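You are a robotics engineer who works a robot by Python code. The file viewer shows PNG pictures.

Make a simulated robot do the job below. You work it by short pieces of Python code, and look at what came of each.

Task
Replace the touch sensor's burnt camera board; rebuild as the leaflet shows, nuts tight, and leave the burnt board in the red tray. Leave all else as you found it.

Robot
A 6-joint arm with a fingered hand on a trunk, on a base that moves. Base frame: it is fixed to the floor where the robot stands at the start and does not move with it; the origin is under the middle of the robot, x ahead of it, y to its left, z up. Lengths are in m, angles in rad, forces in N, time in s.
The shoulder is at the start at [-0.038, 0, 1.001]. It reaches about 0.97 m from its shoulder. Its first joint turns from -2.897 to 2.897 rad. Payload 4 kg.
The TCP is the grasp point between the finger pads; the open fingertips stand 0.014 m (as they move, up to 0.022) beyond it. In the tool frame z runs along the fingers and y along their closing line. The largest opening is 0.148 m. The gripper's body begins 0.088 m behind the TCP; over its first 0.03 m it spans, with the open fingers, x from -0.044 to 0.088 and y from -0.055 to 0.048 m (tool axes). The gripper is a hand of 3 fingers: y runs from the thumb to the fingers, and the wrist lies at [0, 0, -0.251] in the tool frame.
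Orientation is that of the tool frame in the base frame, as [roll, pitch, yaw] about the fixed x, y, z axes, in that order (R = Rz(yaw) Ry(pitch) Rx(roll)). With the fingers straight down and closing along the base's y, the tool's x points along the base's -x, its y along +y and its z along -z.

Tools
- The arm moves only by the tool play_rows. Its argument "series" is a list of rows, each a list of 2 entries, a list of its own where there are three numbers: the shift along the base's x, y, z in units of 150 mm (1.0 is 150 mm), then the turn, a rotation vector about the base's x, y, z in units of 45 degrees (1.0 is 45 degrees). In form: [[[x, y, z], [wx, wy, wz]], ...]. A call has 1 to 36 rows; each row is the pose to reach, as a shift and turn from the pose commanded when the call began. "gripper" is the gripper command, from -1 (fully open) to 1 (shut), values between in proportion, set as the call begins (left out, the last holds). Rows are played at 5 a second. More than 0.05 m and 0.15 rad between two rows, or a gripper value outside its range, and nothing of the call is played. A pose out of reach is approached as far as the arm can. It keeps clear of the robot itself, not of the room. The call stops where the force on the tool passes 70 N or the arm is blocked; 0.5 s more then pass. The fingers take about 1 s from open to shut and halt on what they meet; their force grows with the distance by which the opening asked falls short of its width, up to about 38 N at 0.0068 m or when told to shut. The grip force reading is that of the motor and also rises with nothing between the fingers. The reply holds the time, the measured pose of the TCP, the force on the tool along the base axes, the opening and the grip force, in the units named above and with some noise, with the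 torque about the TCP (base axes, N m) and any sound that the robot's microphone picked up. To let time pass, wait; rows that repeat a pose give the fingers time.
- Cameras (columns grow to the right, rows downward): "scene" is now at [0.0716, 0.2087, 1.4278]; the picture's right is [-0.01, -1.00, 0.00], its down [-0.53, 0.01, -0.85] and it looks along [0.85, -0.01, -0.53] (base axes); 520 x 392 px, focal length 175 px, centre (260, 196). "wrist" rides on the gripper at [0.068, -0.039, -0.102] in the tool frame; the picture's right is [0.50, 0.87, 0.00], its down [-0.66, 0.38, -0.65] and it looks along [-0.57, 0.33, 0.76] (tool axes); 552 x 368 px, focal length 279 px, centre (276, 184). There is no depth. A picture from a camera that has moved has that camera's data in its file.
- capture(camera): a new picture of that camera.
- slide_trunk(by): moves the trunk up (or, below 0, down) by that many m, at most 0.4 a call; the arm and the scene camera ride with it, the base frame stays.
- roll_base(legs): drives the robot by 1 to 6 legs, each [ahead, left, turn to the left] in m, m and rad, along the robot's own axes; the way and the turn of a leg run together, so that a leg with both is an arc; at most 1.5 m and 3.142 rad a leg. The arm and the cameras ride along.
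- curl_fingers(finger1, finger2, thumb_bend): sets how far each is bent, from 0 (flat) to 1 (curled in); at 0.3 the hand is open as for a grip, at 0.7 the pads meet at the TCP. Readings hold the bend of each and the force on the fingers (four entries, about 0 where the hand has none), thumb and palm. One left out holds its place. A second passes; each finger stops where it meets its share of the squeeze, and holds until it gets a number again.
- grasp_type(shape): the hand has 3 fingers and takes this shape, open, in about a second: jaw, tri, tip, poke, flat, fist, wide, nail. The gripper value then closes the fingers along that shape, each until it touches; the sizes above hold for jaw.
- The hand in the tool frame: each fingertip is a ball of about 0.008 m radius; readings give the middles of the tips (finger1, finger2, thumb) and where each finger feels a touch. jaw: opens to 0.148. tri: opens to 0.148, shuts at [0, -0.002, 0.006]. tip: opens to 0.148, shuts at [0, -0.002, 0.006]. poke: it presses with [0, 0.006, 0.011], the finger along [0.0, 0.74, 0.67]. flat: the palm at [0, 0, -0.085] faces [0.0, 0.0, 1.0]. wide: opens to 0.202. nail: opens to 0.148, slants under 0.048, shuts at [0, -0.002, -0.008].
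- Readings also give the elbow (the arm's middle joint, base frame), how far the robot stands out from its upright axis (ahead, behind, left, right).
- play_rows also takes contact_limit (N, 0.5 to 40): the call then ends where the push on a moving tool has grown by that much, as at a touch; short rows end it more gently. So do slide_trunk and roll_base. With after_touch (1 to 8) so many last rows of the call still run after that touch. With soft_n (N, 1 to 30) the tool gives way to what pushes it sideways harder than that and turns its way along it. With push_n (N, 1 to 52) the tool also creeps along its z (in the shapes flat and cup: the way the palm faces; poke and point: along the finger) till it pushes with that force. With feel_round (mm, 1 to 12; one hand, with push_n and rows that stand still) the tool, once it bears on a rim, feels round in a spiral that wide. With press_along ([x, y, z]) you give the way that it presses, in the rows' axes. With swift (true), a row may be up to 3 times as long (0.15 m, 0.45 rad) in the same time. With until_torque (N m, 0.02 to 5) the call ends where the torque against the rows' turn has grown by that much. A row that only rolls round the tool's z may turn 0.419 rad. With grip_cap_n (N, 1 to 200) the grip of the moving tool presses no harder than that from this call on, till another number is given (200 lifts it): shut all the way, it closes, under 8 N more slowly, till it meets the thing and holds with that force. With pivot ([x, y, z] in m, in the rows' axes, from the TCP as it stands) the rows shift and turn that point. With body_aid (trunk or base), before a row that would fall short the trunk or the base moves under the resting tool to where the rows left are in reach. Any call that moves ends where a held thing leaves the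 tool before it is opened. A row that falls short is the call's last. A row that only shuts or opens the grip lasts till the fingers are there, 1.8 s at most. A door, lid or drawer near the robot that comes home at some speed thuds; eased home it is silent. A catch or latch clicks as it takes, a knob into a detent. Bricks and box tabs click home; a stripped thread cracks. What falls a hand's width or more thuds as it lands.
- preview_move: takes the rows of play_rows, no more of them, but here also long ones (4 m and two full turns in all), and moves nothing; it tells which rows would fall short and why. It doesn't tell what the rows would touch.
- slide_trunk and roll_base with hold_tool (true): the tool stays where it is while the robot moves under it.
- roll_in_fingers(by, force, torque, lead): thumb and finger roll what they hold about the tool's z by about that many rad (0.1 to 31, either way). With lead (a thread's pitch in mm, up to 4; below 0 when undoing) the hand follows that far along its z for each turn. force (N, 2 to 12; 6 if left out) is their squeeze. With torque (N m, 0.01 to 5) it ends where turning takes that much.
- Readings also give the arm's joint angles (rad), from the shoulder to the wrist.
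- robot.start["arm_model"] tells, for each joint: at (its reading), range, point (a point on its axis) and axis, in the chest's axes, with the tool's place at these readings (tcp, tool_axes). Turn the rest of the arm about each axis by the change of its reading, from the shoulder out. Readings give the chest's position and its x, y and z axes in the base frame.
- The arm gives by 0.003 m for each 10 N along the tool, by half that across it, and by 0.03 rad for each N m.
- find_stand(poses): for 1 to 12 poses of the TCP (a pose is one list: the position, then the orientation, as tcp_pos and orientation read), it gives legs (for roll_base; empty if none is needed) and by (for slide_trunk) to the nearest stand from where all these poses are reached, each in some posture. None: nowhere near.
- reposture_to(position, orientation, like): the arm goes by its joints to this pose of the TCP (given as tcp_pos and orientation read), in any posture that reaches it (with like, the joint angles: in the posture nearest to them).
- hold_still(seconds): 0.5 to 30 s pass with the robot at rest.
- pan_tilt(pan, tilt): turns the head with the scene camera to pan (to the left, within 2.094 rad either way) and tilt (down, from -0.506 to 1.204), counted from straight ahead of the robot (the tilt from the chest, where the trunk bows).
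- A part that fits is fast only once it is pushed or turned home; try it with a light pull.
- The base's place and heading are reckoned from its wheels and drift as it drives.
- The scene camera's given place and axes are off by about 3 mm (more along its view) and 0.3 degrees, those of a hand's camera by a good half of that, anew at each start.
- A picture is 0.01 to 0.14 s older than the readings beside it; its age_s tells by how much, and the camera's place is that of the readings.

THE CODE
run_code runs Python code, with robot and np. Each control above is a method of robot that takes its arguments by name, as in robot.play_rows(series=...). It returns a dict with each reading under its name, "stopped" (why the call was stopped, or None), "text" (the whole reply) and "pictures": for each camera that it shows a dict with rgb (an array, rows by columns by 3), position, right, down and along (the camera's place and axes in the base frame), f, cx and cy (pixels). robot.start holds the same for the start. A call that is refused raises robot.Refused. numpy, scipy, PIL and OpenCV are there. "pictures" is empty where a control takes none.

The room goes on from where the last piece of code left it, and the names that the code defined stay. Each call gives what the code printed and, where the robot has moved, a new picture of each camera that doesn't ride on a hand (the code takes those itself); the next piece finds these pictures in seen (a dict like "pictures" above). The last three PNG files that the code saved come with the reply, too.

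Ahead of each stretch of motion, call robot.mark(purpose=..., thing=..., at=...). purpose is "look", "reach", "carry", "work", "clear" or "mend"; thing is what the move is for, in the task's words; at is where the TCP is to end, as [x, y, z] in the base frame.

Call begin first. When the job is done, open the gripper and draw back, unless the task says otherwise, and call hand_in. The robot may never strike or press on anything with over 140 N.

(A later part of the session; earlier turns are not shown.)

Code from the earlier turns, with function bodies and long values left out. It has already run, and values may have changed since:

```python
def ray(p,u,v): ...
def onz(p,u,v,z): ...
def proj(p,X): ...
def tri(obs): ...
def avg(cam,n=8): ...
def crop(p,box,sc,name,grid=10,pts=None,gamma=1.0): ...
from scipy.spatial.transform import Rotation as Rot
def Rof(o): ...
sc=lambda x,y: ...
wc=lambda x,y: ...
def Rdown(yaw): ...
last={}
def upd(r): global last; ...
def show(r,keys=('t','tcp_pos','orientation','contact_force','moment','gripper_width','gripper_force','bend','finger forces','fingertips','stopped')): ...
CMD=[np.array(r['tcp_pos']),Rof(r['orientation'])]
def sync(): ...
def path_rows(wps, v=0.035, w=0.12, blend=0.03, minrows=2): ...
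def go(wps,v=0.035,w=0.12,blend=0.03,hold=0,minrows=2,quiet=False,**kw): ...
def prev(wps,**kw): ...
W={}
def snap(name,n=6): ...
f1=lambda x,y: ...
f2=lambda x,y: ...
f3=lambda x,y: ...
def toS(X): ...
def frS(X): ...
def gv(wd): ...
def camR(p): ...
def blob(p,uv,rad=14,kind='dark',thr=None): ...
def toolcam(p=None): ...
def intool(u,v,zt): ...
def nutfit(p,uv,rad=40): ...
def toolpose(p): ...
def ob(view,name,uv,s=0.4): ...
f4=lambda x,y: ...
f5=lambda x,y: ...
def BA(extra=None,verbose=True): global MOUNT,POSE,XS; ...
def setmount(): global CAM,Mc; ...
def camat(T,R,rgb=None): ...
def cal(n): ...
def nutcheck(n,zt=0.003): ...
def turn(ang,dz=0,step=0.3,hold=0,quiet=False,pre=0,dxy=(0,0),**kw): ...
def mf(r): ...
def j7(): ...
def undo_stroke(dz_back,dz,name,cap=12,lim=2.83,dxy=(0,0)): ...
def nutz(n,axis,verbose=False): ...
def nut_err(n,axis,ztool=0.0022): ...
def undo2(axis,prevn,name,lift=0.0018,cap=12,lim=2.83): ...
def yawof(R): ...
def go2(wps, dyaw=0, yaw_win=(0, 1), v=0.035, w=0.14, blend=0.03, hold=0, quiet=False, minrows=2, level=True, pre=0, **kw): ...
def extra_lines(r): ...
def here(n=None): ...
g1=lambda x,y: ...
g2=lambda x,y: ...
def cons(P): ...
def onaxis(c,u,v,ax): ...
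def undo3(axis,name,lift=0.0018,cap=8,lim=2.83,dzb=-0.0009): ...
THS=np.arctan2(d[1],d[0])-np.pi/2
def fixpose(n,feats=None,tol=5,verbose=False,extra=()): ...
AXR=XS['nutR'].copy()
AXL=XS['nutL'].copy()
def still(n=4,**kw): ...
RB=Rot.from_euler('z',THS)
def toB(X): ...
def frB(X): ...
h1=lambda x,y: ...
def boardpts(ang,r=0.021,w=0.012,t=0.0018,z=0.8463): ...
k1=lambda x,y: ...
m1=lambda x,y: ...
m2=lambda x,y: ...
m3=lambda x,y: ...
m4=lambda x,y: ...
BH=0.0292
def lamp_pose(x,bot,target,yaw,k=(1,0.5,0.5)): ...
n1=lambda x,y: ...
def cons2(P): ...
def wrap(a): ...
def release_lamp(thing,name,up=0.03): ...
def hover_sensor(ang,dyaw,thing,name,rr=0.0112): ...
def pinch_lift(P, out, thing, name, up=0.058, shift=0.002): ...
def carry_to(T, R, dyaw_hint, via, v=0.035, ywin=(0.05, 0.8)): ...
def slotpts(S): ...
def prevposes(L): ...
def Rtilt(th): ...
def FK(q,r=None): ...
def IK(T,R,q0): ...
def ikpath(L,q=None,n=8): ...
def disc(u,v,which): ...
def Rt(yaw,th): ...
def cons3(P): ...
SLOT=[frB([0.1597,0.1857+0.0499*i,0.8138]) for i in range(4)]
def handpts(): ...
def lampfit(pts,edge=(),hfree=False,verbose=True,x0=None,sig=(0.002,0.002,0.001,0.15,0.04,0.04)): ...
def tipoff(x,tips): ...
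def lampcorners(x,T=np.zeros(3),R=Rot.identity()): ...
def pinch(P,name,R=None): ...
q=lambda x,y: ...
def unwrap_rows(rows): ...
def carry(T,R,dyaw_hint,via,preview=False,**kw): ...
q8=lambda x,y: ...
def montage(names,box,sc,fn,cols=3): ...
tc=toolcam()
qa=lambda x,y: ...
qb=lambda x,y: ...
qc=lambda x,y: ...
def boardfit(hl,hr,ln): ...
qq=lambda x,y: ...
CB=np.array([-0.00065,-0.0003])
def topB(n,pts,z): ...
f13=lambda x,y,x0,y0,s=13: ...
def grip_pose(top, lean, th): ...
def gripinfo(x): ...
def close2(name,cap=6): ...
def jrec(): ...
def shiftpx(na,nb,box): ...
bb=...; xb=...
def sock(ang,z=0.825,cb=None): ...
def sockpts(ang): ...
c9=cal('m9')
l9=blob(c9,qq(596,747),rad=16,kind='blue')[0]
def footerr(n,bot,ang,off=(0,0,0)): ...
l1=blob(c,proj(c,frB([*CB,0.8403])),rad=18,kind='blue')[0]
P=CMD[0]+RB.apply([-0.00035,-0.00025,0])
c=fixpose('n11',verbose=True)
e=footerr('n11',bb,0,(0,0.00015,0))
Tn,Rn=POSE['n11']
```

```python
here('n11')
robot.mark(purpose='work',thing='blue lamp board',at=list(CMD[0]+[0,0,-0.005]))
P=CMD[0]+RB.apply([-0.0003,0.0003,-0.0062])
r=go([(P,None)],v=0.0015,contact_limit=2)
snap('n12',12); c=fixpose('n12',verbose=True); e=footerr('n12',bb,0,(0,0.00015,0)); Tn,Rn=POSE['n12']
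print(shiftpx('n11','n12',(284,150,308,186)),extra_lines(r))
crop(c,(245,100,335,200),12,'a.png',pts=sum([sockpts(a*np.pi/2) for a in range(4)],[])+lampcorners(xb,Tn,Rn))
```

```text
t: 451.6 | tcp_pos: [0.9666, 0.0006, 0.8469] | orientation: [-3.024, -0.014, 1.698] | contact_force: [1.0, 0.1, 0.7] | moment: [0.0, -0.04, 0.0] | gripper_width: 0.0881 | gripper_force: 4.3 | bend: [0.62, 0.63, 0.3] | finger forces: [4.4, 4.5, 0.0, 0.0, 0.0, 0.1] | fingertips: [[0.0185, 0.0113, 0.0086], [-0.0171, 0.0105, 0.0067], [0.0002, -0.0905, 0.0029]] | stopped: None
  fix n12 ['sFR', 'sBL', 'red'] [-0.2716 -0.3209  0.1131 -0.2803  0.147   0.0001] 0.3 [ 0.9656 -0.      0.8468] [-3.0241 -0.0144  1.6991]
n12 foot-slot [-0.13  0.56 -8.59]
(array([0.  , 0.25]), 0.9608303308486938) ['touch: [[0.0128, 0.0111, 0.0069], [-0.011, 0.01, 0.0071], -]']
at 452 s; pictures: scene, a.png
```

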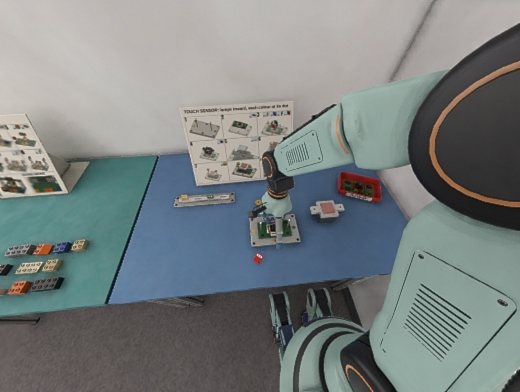

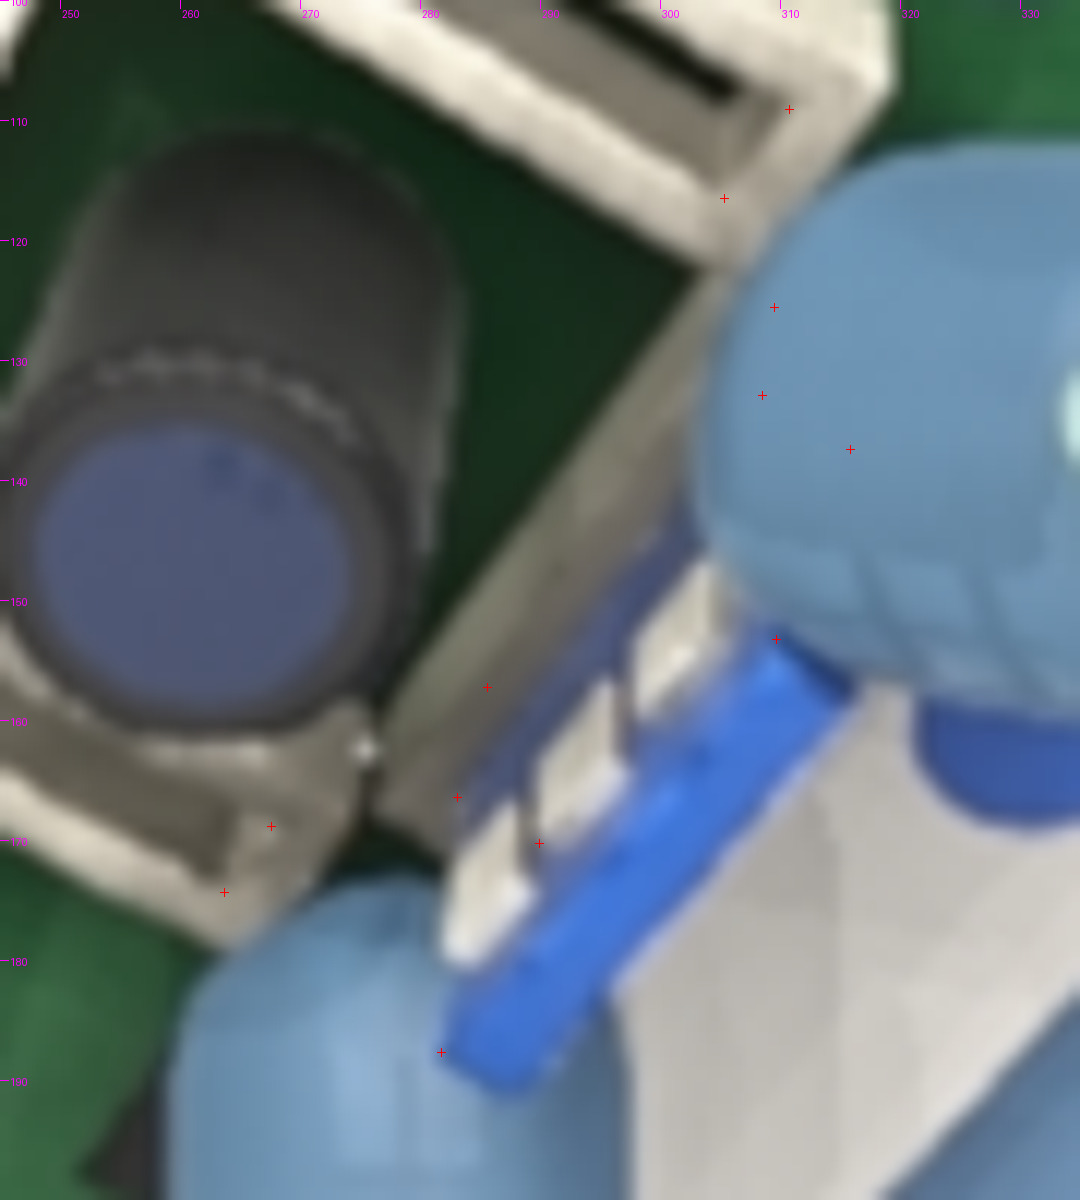

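```python
here('n12')
c=release_lamp('blue lamp board','n13')
crop(c,(220,60,340,180),10,'a.png',pts=sum([sockpts(a*np.pi/2) for a in range(1,4)],[])+[p+RB.apply([CB[0],CB[1],0]) for p in boardpts(0,r=0.02093)])
```

```text
released [0.59, 0.59, 0.3] [0.0, 0.1, 0.0, 0.0, 0.0, 0.0] [[0.0257, 0.0138, 0.0048], [-0.0238, 0.0139, 0.0063]]
  fix n13 ['sFR', 'sBL', 'red'] [-0.4942  0.8844  0.1916  0.3366  0.2664 -0.0397] 0.4 [ 0.9654 -0.001   0.8761] [-3.0265 -0.0145  1.6993]
at 454 s; pictures: scene, a.png
```

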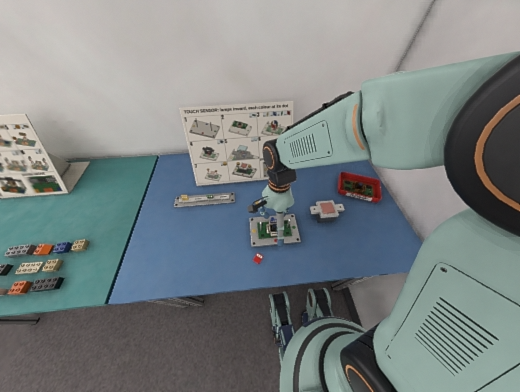

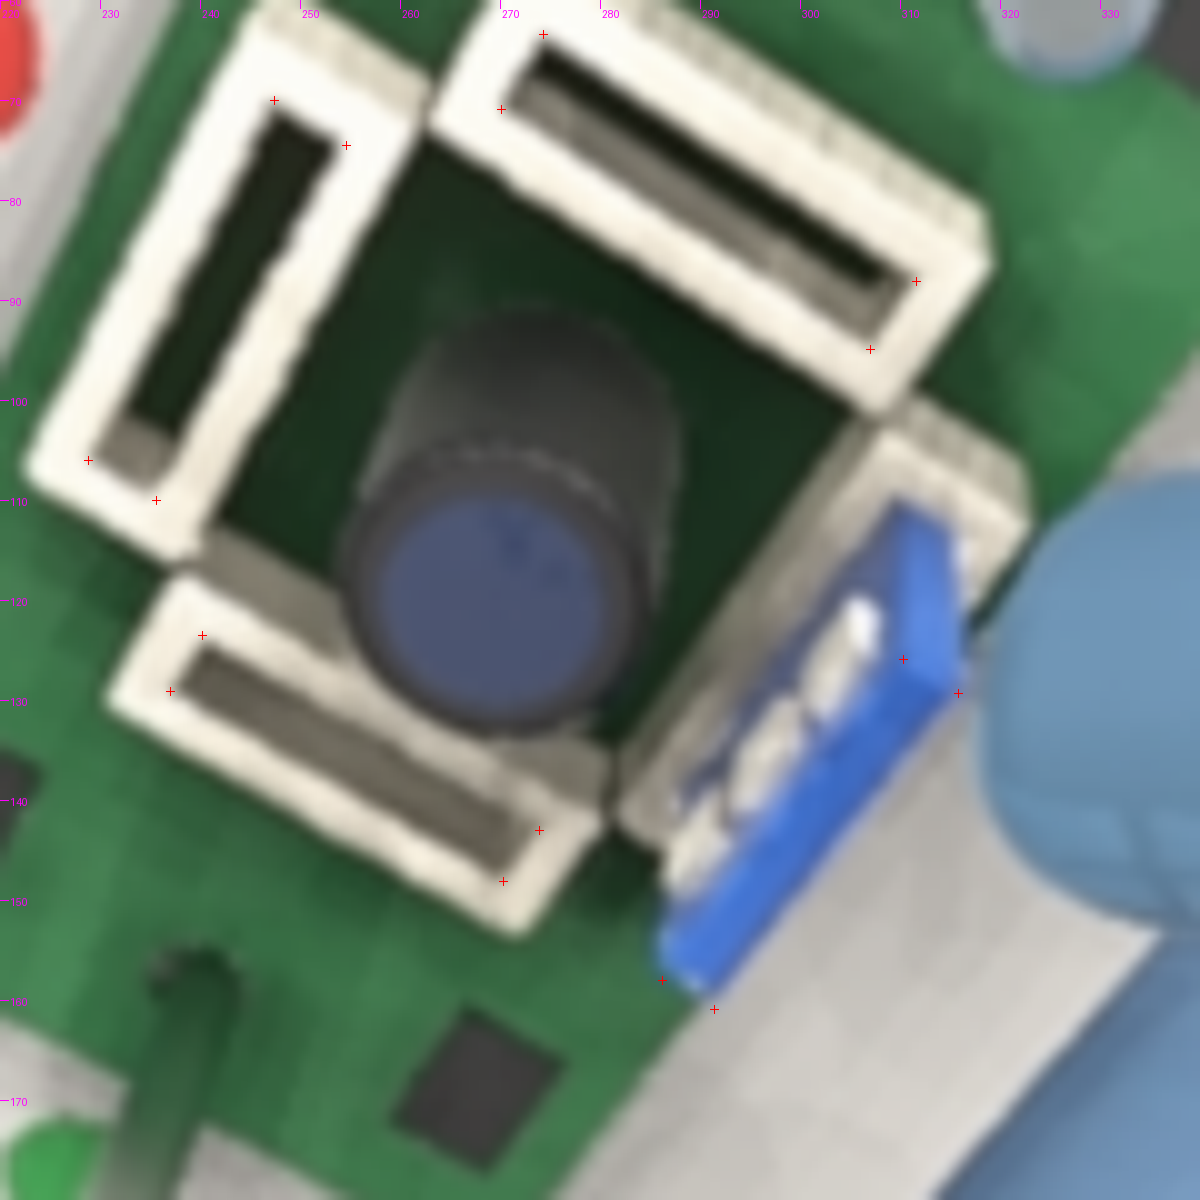

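```python
GP=np.array([0,0.0119,0.0068])
Pg,Rg=grip_pose([0.1566,0.2353,0.8352],np.radians(-6),np.radians(-8))
here('n13'); x=CMD[0].copy()
robot.mark(purpose='reach',thing='green lamp board',at=list(Pg))
Ph=Pg-Rg.apply([0,0,0.019])
r=carry(Ph,Rg,0,[[x[0],x[1],0.912],[Ph[0]-0.01,Ph[1]-0.015,0.912]],ywin=(0.35,0.85))
snap('o1',10); c=fixpose('o1',verbose=True)
crop(c,(260,95,330,185),12,'a.png',grid=5,pts=slotpts(SLOT[1]))
```

```text
t: 457.0 | tcp_pos: [1.0696, 0.25, 0.8517] | orientation: [3.002, 0.001, 1.692] | contact_force: [0.5, 0.3, -0.3] | moment: [0.0, 0.0, 0.05] | gripper_width: 0.0931 | gripper_force: 0.2 | bend: [0.59, 0.59, 0.3] | finger forces: [0.0, 0.0, 0.0, 0.0, 0.0, 0.0] | fingertips: [[0.0257, 0.0138, 0.0048], [-0.0238, 0.0139, 0.0063], [0.0002, -0.0905, 0.0029]] | stopped: None
  j7 0.838 []
  fix o1 ['rS1', 'rS2'] [-0.2421  0.1254 -0.2917  0.264   0.1628 -0.1545] 0.2 [1.069  0.251  0.8514] [ 3.0022 -0.0002  1.6926]
at 457 s; pictures: scene, a.png
```

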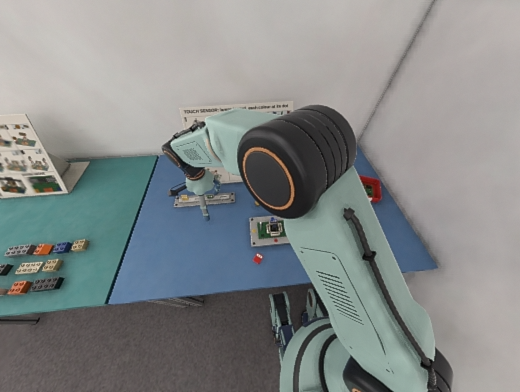

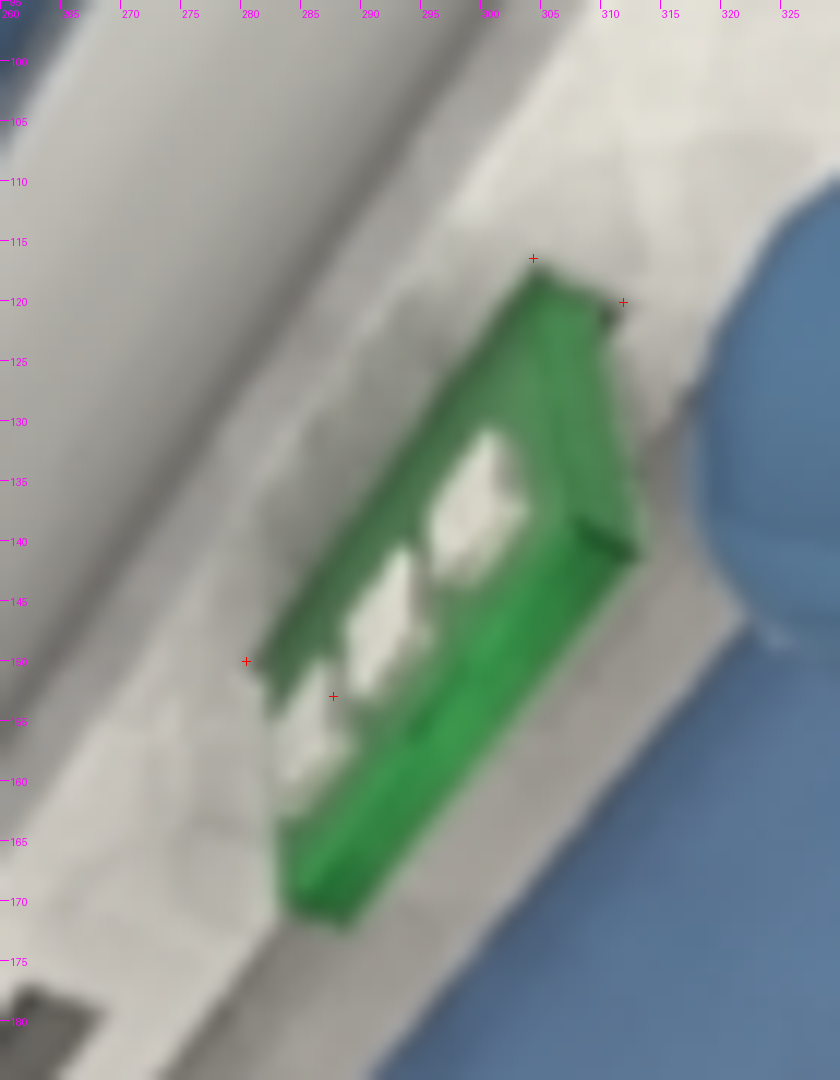

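```python
top=topB('o1',[f13(*p,260,95,12) for p in[(575,522),(643,558),(280,905),(348,937)]],0.8352)
here('o1'); lean=np.radians(-6)
G=frB(np.array(top)-0.007*np.array([np.sin(lean),0,np.cos(lean)])); Pg=G-CMD[1].apply(GP); print(RB.inv().apply(Pg-CMD[0])*1000)
go([(Pg-CMD[1].apply([0,0,0.012]),None),(Pg,None)],v=0.007,blend=0.006,quiet=True,hold=1)
snap('o2',10); c=fixpose('o2',verbose=True); print('grip point in tool',POSE['o2'][1].inv().apply(G-POSE['o2'][0])*1000,last['finger forces'])
crop(c,(255,110,345,210),12,'a.png')
```

```text
o1 [[154.7, 247.8], [158.5, 247.5], [154.6, 224.1], [158.6, 223.8]] [156.58 235.81 835.2 ]
[  2.4401  -0.5496 -18.1023]
  fix o2 ['rS1', 'rS2'] [-0.4025 -0.0453 -0.2923  0.1898  0.2581 -0.2515] 0.5 [1.0718 0.2509 0.8338] [3.0022 0.0006 1.6918]
grip point in tool [-0.0314 11.4277  7.269 ] [0.1, 0.0, 0.0, 0.0, 0.0, 0.0]
at 458 s; pictures: scene, a.png
```

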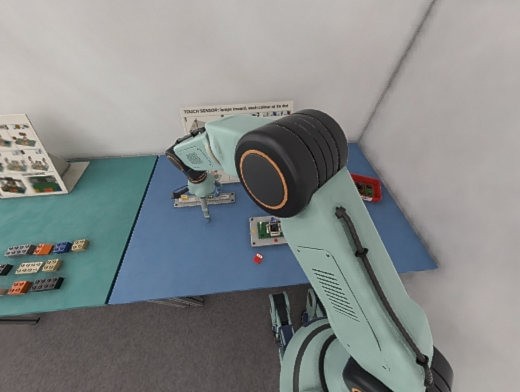

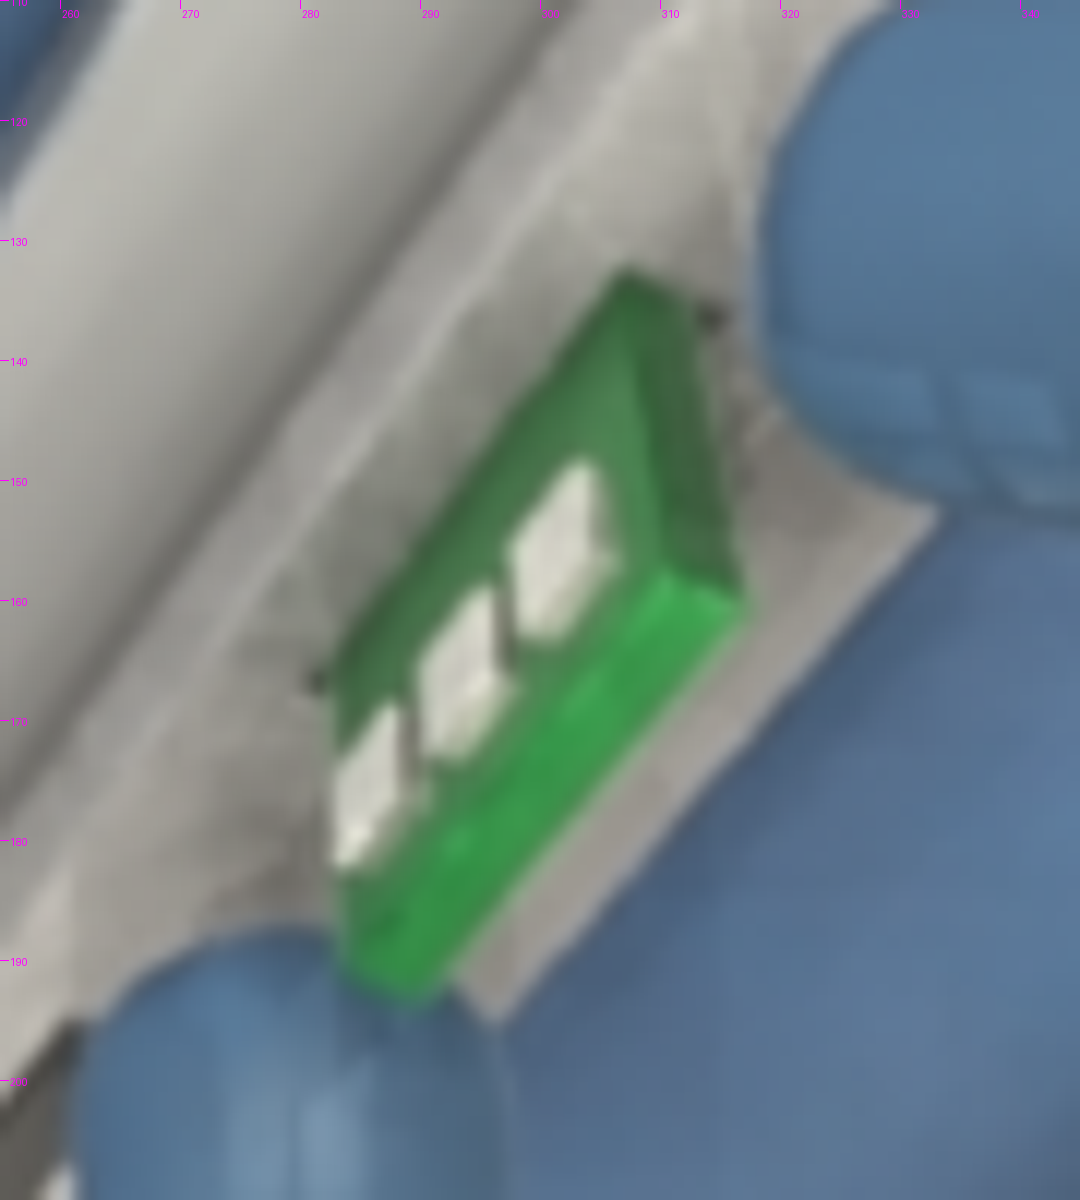

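```python
zt=POSE['o2'][1].inv().apply(frB(top)-POSE['o2'][0]); print(zt*1000)
xo,bo=lampfit({(1,-1,1):q(665,570),(1,1,1):q(747,607),(-1,-1,1):q(340,972),(-1,1,1):q(420,1013)},x0=[0,0.0116,zt[2],0.035,0,0,BH],sig=(0.002,0.002,0.0004,0.01,0.01,0.04))
g=gripinfo(xo)
here('o2')
go([(CMD[0]+CMD[1].apply([0.0,-0.0007,0.0]),None)],v=0.002,quiet=True,hold=1)
snap('o3o',10); fixpose('o3o',verbose=True)
d,mx=shiftpx('o2','o3o',(284,150,312,184)); gg=intool(*(proj(tc,g)+d),0.007); print(d,mx,gg*1000)
if abs(gg[0])<0.001 and 0.01155<gg[1]<0.0126:
    c=close2('o4'); crop(c,(255,110,345,210),12,'a.png')
```

```text
[-0.0311 11.6706  0.2733]
top [ 0.012  11.3413  0.1965] rot deg [ 1.9413 -0.1518 -0.1391] h 0.0292 bottom [-0.0666 10.3523 29.3796] res 1.2
mid-plane at tip height [-0.01 11.11  7.  ] ends y [np.float64(11.08), np.float64(11.14)]
  fix o3o ['rS1', 'rS2'] [ 0.4913  0.0831  0.098  -0.0638 -0.0421  0.3724] 0.5 [1.071  0.2508 0.8338] [3.0027 0.0011 1.6928]
[1.  0.5] 0.9803078174591064 [-0.0234 11.7165  7.    ]
touch [2.8, 2.7] held [4.3, 4.5, 0.0, 0.1, 0.0, 0.0] [[0.0181, 0.0105, 0.0068], [-0.018, 0.0107, 0.007]] [0.09 0.03 0.17] ['touch: [[0.0121, 0.0102, 0.0067], [-0.0122, 0.0108, 0.0071], -]']
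  fix o4 ['rS1', 'rS2'] [ 0.5821  0.1219  0.1035 -0.0568 -0.0726  0.4219] 0.6 [1.0711 0.2507 0.8338] [3.0032 0.0011 1.6928]
at 461 s; pictures: scene, a.png
```

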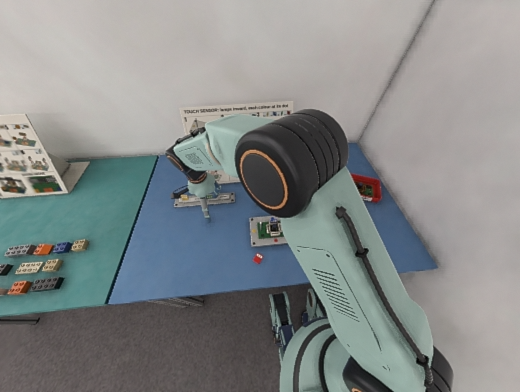

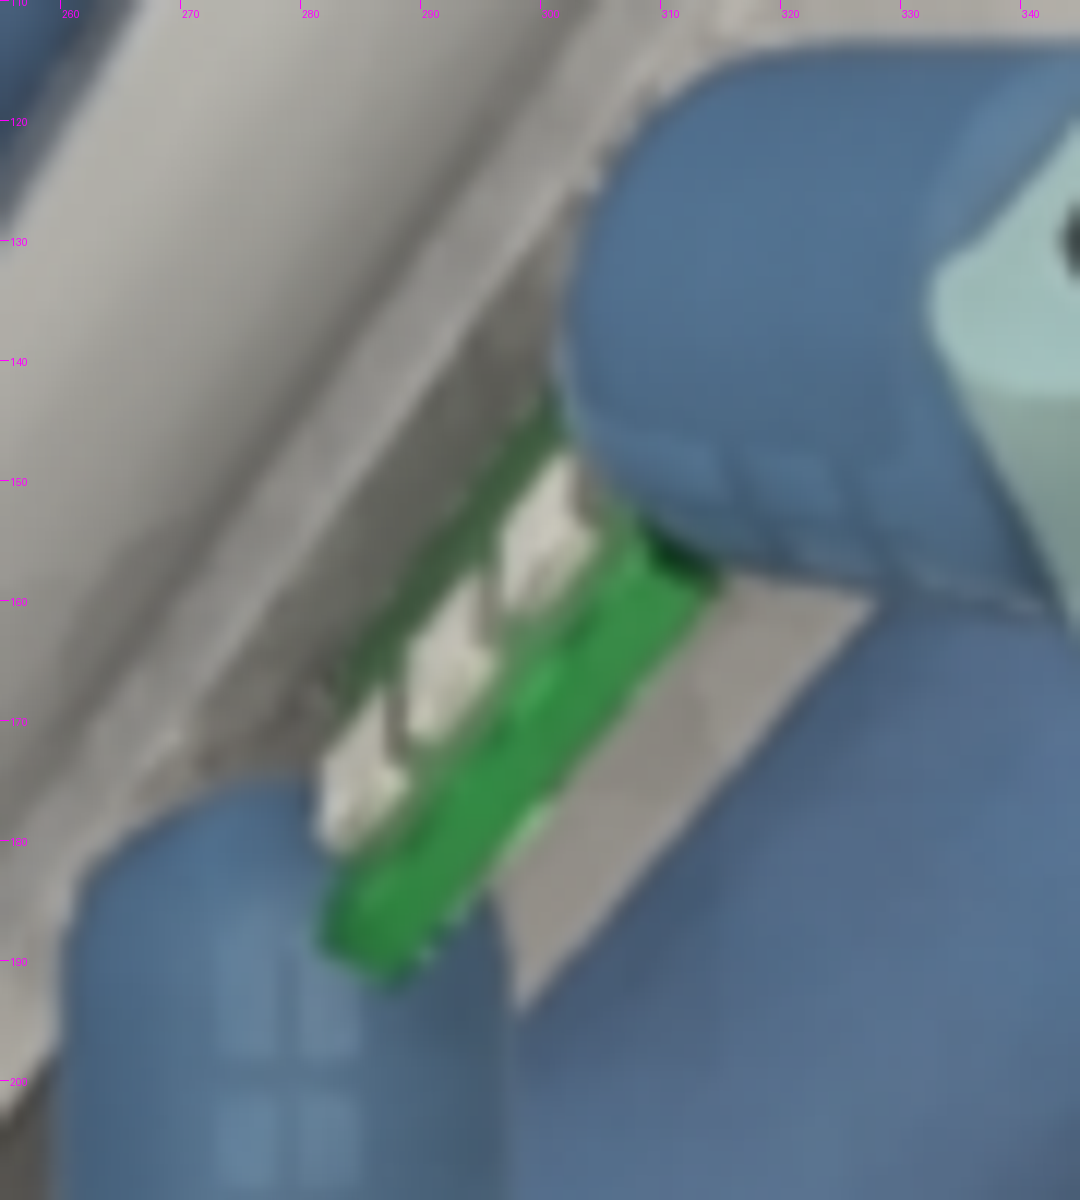

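```python
xg,bg=lampfit({(1,-1,1):q(638,535),(1,1,1):q(720,588),(-1,-1,1):q(312,950),(-1,1,1):q(395,995)},x0=[0,0.010,0.0001,-0.06,0,0,BH],sig=(0.002,0.002,0.0004,0.02,0.02,0.04))
g=gripinfo(xg); assert 0.0094<g[1]<0.0112
here('o4')
robot.mark(purpose='carry',thing='green lamp board',at=list(frB([-0.0006,-0.0105,0.846])))
up=-CMD[1].apply(Rot.from_rotvec(xg[3:6]).apply([0,0,1])); out=CMD[1].apply([0,0.0007,0])
r=go([(CMD[0]+up*0.003+out,None),(CMD[0]+up*0.018+out,None)],v=0.004,blend=0.002)
snap('o5',12); c=fixpose('o5',verbose=True); crop(c,(255,110,345,210),12,'a.png')
print(shiftpx('o4','o5',(284,150,308,186)))
```

```text
top [0.583  9.6866 0.0421] rot deg [-3.7749 -0.5092 -0.0865] h 0.0292 bottom [ 0.3252 11.6092 29.1776] res 1.0
mid-plane at tip height [ 0.52 10.14  6.98] ends y [np.float64(10.13), np.float64(10.16)]
t: 462.3 | tcp_pos: [1.0688, 0.2492, 0.851] | orientation: [3.002, -0.001, 1.692] | contact_force: [-0.7, -0.3, -0.7] | moment: [-0.01, 0.03, -0.01] | gripper_width: 0.0881 | gripper_force: 4.3 | bend: [0.62, 0.63, 0.3] | finger forces: [4.2, 4.3, 0.1, 0.0, 0.0, 0.0] | fingertips: [[0.0174, 0.01, 0.0072], [-0.018, 0.0107, 0.007], [0.0002, -0.0905, 0.0029]] | stopped: None
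  fix o5 ['rS1', 'rS2'] [-0.0246  0.1778 -0.1482  0.1818  0.0238  0.033 ] 0.2 [1.0685 0.2492 0.851 ] [ 3.0018 -0.0008  1.6928]
(array([ 0.25, -0.5 ]), 0.8326082229614258)
at 462 s; pictures: scene, a.png
```

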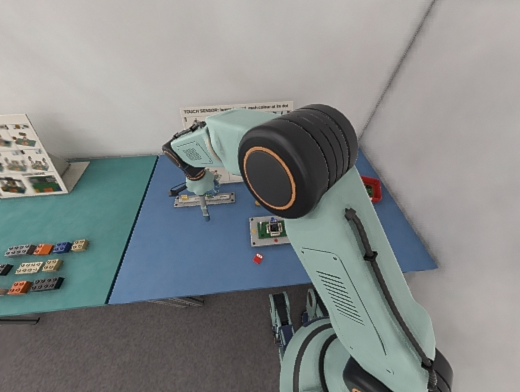

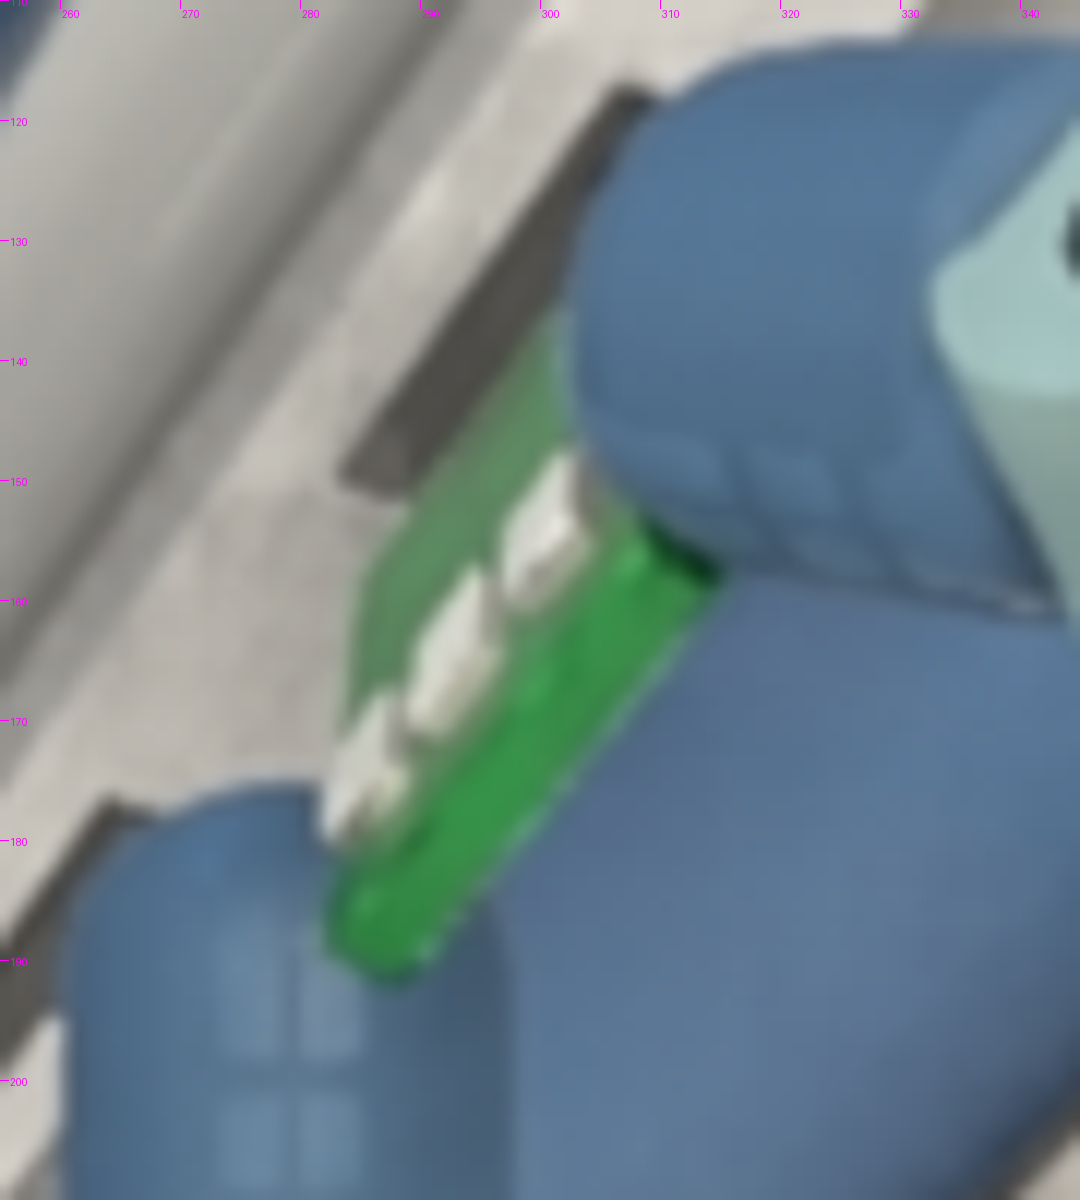

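```python
xg,bg=lampfit({(1,-1,1):q(640,530),(1,1,1):q(725,585),(-1,-1,1):q(320,945),(-1,1,1):q(402,992),(-1,-1,0):q(360,585)},edge=[(((-1,-1,0),(1,-1,0)),q(545,325))],x0=[0.001,0.0095,0.0001,-0.07,0,0,BH],sig=(0.002,0.002,0.0004,0.1,0.03,0.04))
g=gripinfo(xg)
print('thumb joints n1',disc(73.5,78.5,0),disc(62.5,150,0),' i4',disc(67.5,77.5,0),disc(56,150,0))
for n in('i1','i2','i3'):
    Tn,Rn=POSE.get(n,toolpose(W[n])); print(n,Rn.inv().apply(np.r_[AXL[:2],0.881]-Tn)*1000,W[n]['tips'][2])
T,R=lamp_pose(xg,bg,sock(-np.pi/2,0.816),THS-np.pi,k=(1,1,1)); print('stud top in tool',R.inv().apply(np.r_[AXL[:2],0.881]-T)*1000,R.inv().apply(np.r_[AXR[:2],0.881]-T)*1000)
montage(['i1','i3','o5'],(0,0,300,260),1.6,'a.png')
```

```text
top [0.7779 9.8119 0.127 ] rot deg [-6.0523 -1.0843 -0.31  ] h 0.0292 bottom [ 0.2348 12.8913 29.1525] res 1.1
mid-plane at tip height [ 0.65 10.54  6.96] ends y [np.float64(10.48), np.float64(10.59)]
thumb joints n1 (np.float64(0.0784), np.float64(-0.0188)) (np.float64(0.0662), np.float64(-0.0482))  i4 (np.float64(0.0796), np.float64(-0.0197)) (np.float64(0.0671), np.float64(-0.0489))
i1 [  1.2825 -57.6805 -14.8915] [-0.0002 -0.0722  0.0074]
i2 [  1.1462 -57.7842 -14.6286] [ 0.0003 -0.0872  0.0037]
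i3 [ -0.6378 -57.9461 -34.4323] [-0.001  -0.0914  0.002 ]
stud top in tool [  1.5611 -62.5625 -28.1938] [  2.2937  32.7123 -38.2878]
at 462 s; pictures: a.png
```

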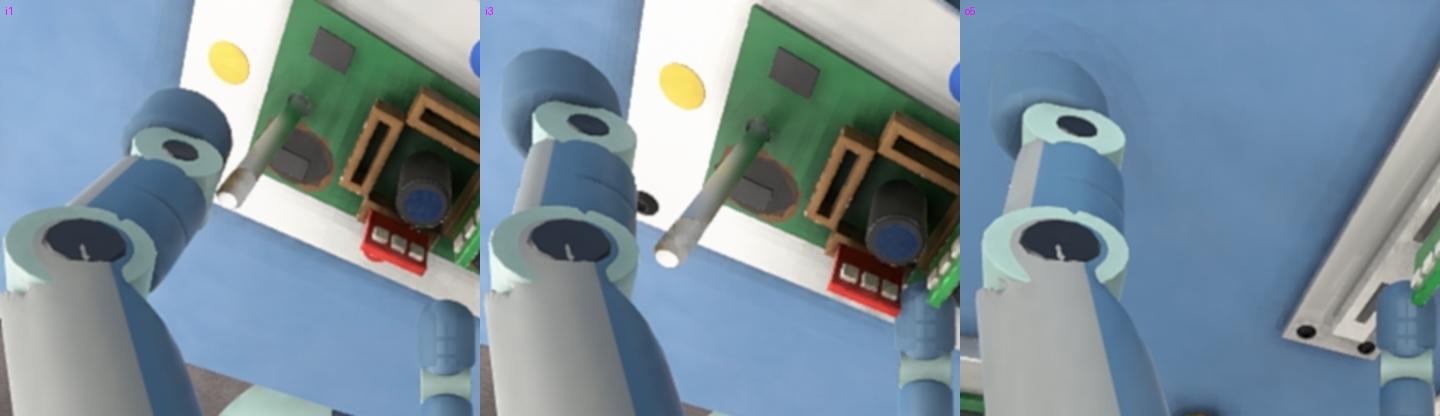

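```python
here('o5'); x=CMD[0].copy(); AG=-np.pi/2
T,R=lamp_pose(xg,bg,sock(AG,0.829),THS-np.pi,k=(0.55,1,1)); print(T,R.as_euler('xyz'))
r=carry(T,R,-1.57,[[x[0],x[1],0.915],[T[0]+0.008,T[1]+0.016,0.926],[T[0],T[1],0.905]],v=0.03,ywin=(0.15,0.74))
snap('o6',12); c=fixpose('o6',verbose=True); Tn,Rn=POSE['o6']; e=footerr('o6',bg,AG)
def lenscheck(c):
    l1=blob(c,proj(c,frB([*CB,0.8403])),rad=18,kind='blue')[0]; d=toB(onz(c,*l1,0.8403))-toB(onz(c9,*l9,0.8403)); print('lens check',(d*1000).round(2)); return d
lenscheck(c); print(shiftpx('o5','o6',(284,150,308,186)))
crop(c,(235,95,335,195),11,'a.png',pts=sum([sockpts(a*np.pi/2) for a in range(4)],[])+lampcorners(xg,Tn,Rn))
```

```text
[ 0.9546 -0.0101  0.8588] [-3.0834 -0.0188  0.109 ]
t: 466.6 | tcp_pos: [0.9548, -0.0091, 0.8592] | orientation: [-3.086, -0.017, 0.11] | contact_force: [-0.1, -0.5, 0.5] | moment: [0.02, 0.05, 0.0] | gripper_width: 0.0881 | gripper_force: 4.2 | bend: [0.62, 0.63, 0.3] | finger forces: [4.3, 4.2, 0.0, 0.1, 0.1, 0.0] | fingertips: [[0.0174, 0.01, 0.0072], [-0.018, 0.0107, 0.007], [0.0002, -0.0905, 0.0029]] | stopped: None
  j7 1.913 ['touch: [[0.0127, 0.011, 0.0067], [-0.0119, 0.0099, 0.0072], -]']
  fix o6 ['sFR', 'sBR', 'sFL', 'red', 'yellow', 'blue'] [ 0.1618 -0.3028 -0.5334  0.0161  0.3898 -0.1957] 2.4 [ 0.9539 -0.0092  0.859 ] [-3.0862 -0.0168  0.1093]
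o6 foot-slot [-0.68  0.94  4.17]
lens check [0.07 0.14 0.  ]
(array([-0.375,  0.25 ]), 0.7490387558937073)
at 467 s; pictures: scene, a.png
```

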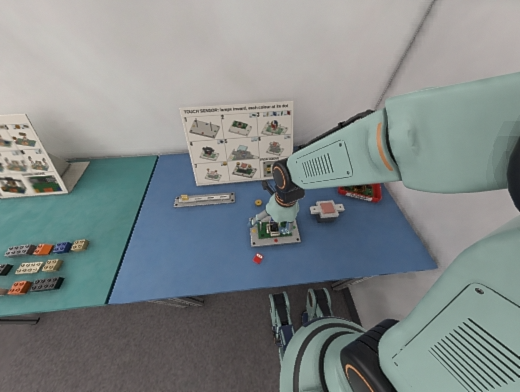

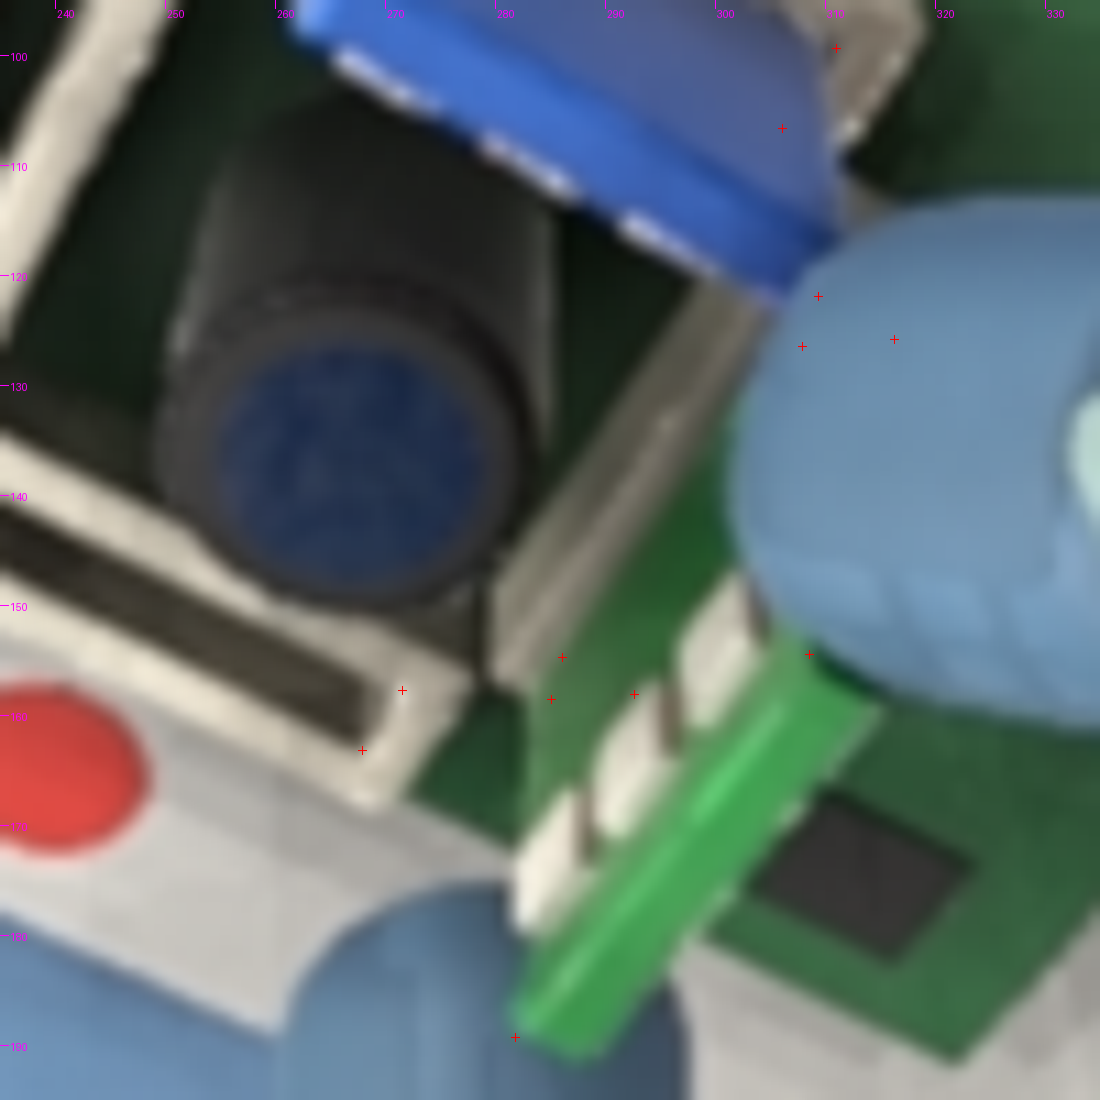

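```python
crop(c,(270,120,325,200),15,'a.png',grid=5,gamma=0.8)
crop(cal('o5'),(270,120,325,200),15,'b.png',grid=5,gamma=0.8)
```

```text
at 467 s; pictures: a.png, b.png
```

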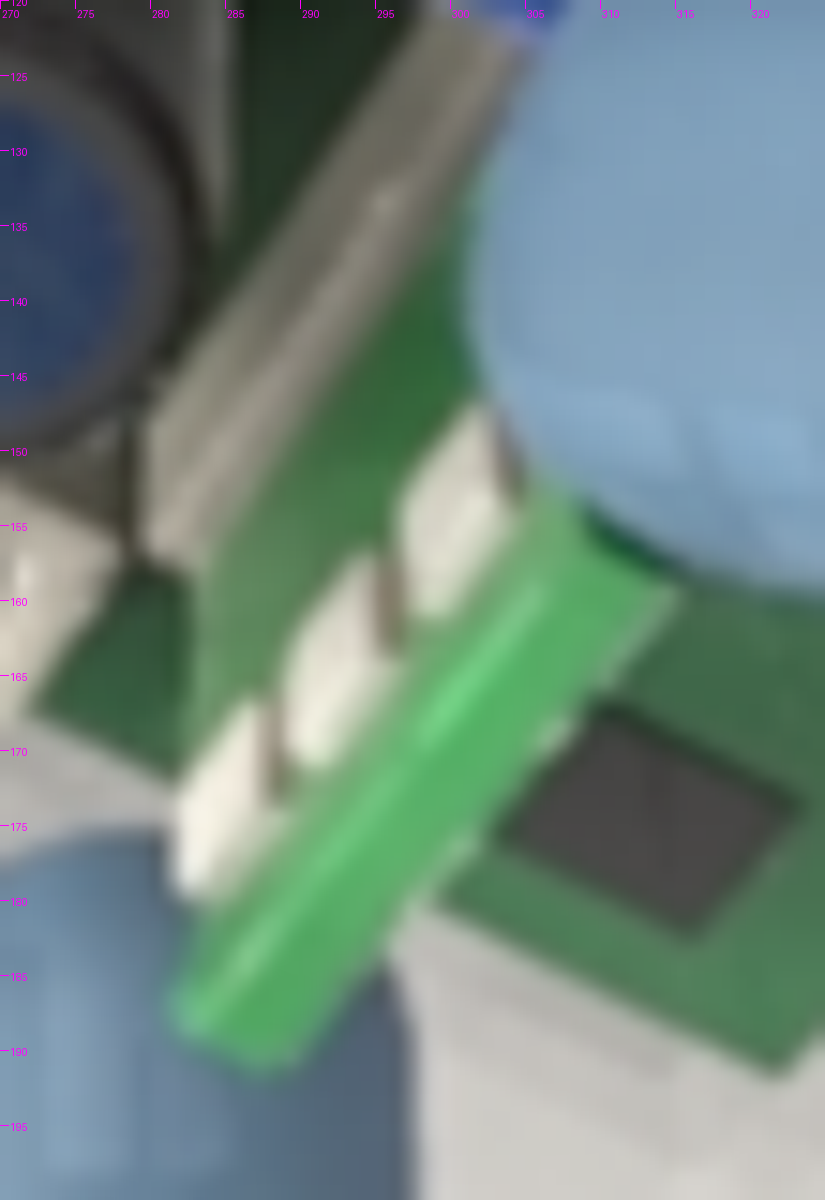

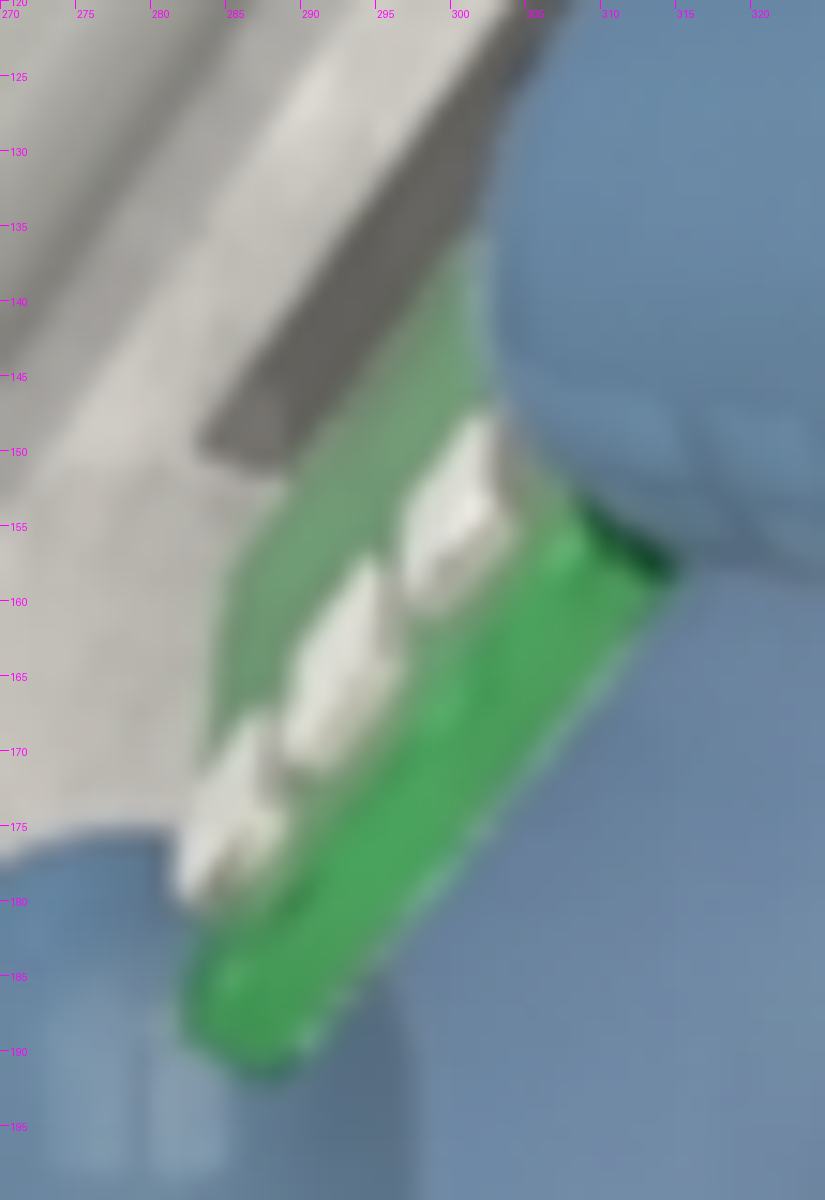

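```python
q15=lambda x,y:(270+x/15,120+y/15)
xg,bg=lampfit({(1,-1,1):q15(580,520),(1,1,1):q15(680,583),(-1,-1,1):q15(175,1022),(-1,1,1):q15(277,1078),(-1,-1,0):q15(197,573)},edge=[(((-1,-1,0),(1,-1,0)),q15(435,240)),(((-1,-1,0),(1,-1,0)),q15(300,428))],x0=[0.001,0.0095,0.0001,-0.07,0,0,BH],sig=(0.002,0.002,0.0003,0.1,0.03,0.04))
here('o6'); e=footerr('o6',bg,AG,(0.00005,0.00014,0))
r=go([(CMD[0]-RB.apply([e[0]*0.85,e[1]*0.85,e[2]-0.001]),None)],v=0.002,hold=1)
snap('o7',12); c=fixpose('o7',verbose=True); d=lenscheck(c); e=footerr('o7',bg,AG,d); Tn,Rn=POSE['o7']
crop(c,(270,120,325,200),15,'a.png',grid=5,gamma=0.8,pts=sockpts(AG)+lampcorners(xg,Tn,Rn))
```

```text
top [0.7488 9.8422 0.2455] rot deg [-3.9862 -1.0673  0.3166] h 0.0292 bottom [ 0.2001 11.8691 29.3497] res 2.0
o6 foot-slot [-0.76  1.83  4.03]
t: 467.6 | tcp_pos: [0.9549, -0.0107, 0.8558] | orientation: [-3.085, -0.019, 0.109] | contact_force: [0.5, -0.4, -0.2] | moment: [-0.03, 0.02, 0.0] | gripper_width: 0.0881 | gripper_force: 4.0 | bend: [0.62, 0.63, 0.3] | finger forces: [4.2, 4.3, 0.0, 0.0, 0.1, 0.0] | fingertips: [[0.0174, 0.01, 0.0072], [-0.018, 0.0107, 0.007], [0.0002, -0.0905, 0.0029]] | stopped: None
  fix o7 ['sFR', 'sBR', 'sFL', 'red', 'yellow', 'blue'] [0.4634 0.3032 0.3797 0.4124 0.4754 0.2119] 2.6 [ 0.9542 -0.0106  0.856 ] [-3.0859 -0.0177  0.1091]
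lens check [0.04 0.13 0.  ]
o7 foot-slot [-0.55  0.44  1.06]
at 468 s; pictures: scene, a.png
```

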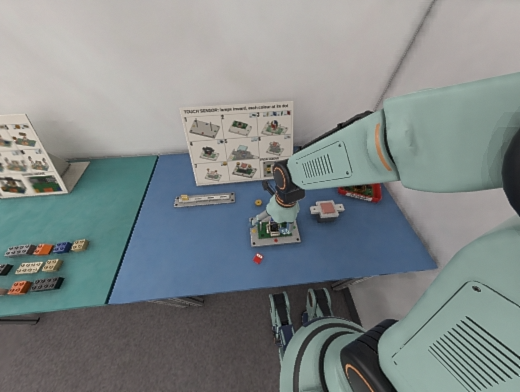

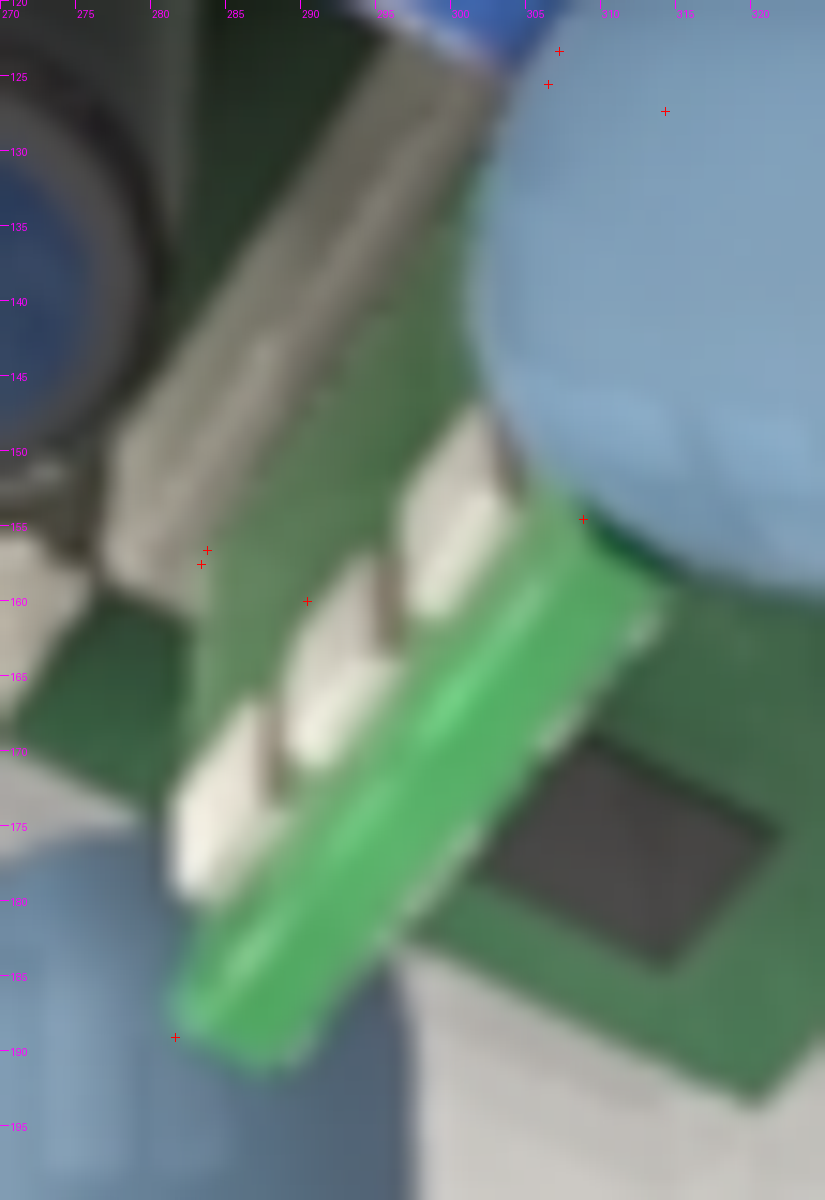

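```python
here('o7')
r=go([(CMD[0]+RB.apply([0.0004,-0.0005,-0.0002]),None)],v=0.002,hold=1,quiet=True)
snap('o8',12); c=fixpose('o8',verbose=True); d=lenscheck(c); e=footerr('o8',bg,AG,d); Tn,Rn=POSE['o8']
crop(c,(270,120,325,200),15,'a.png',grid=5,gamma=0.8,pts=sockpts(AG)+lampcorners(xg,Tn,Rn))
```

```text
fix o8 ['sFR', 'sBR', 'sFL', 'red', 'yellow', 'blue'] [-0.6044 -0.0191  0.2218  0.3529  0.7901 -0.2412] 2.4 [ 0.9548 -0.0111  0.8561] [-3.0866 -0.0165  0.109 ]
lens check [0.12 0.15 0.  ]
o8 foot-slot [-0.13 -0.24  1.1 ]
at 469 s; pictures: scene, a.png
```

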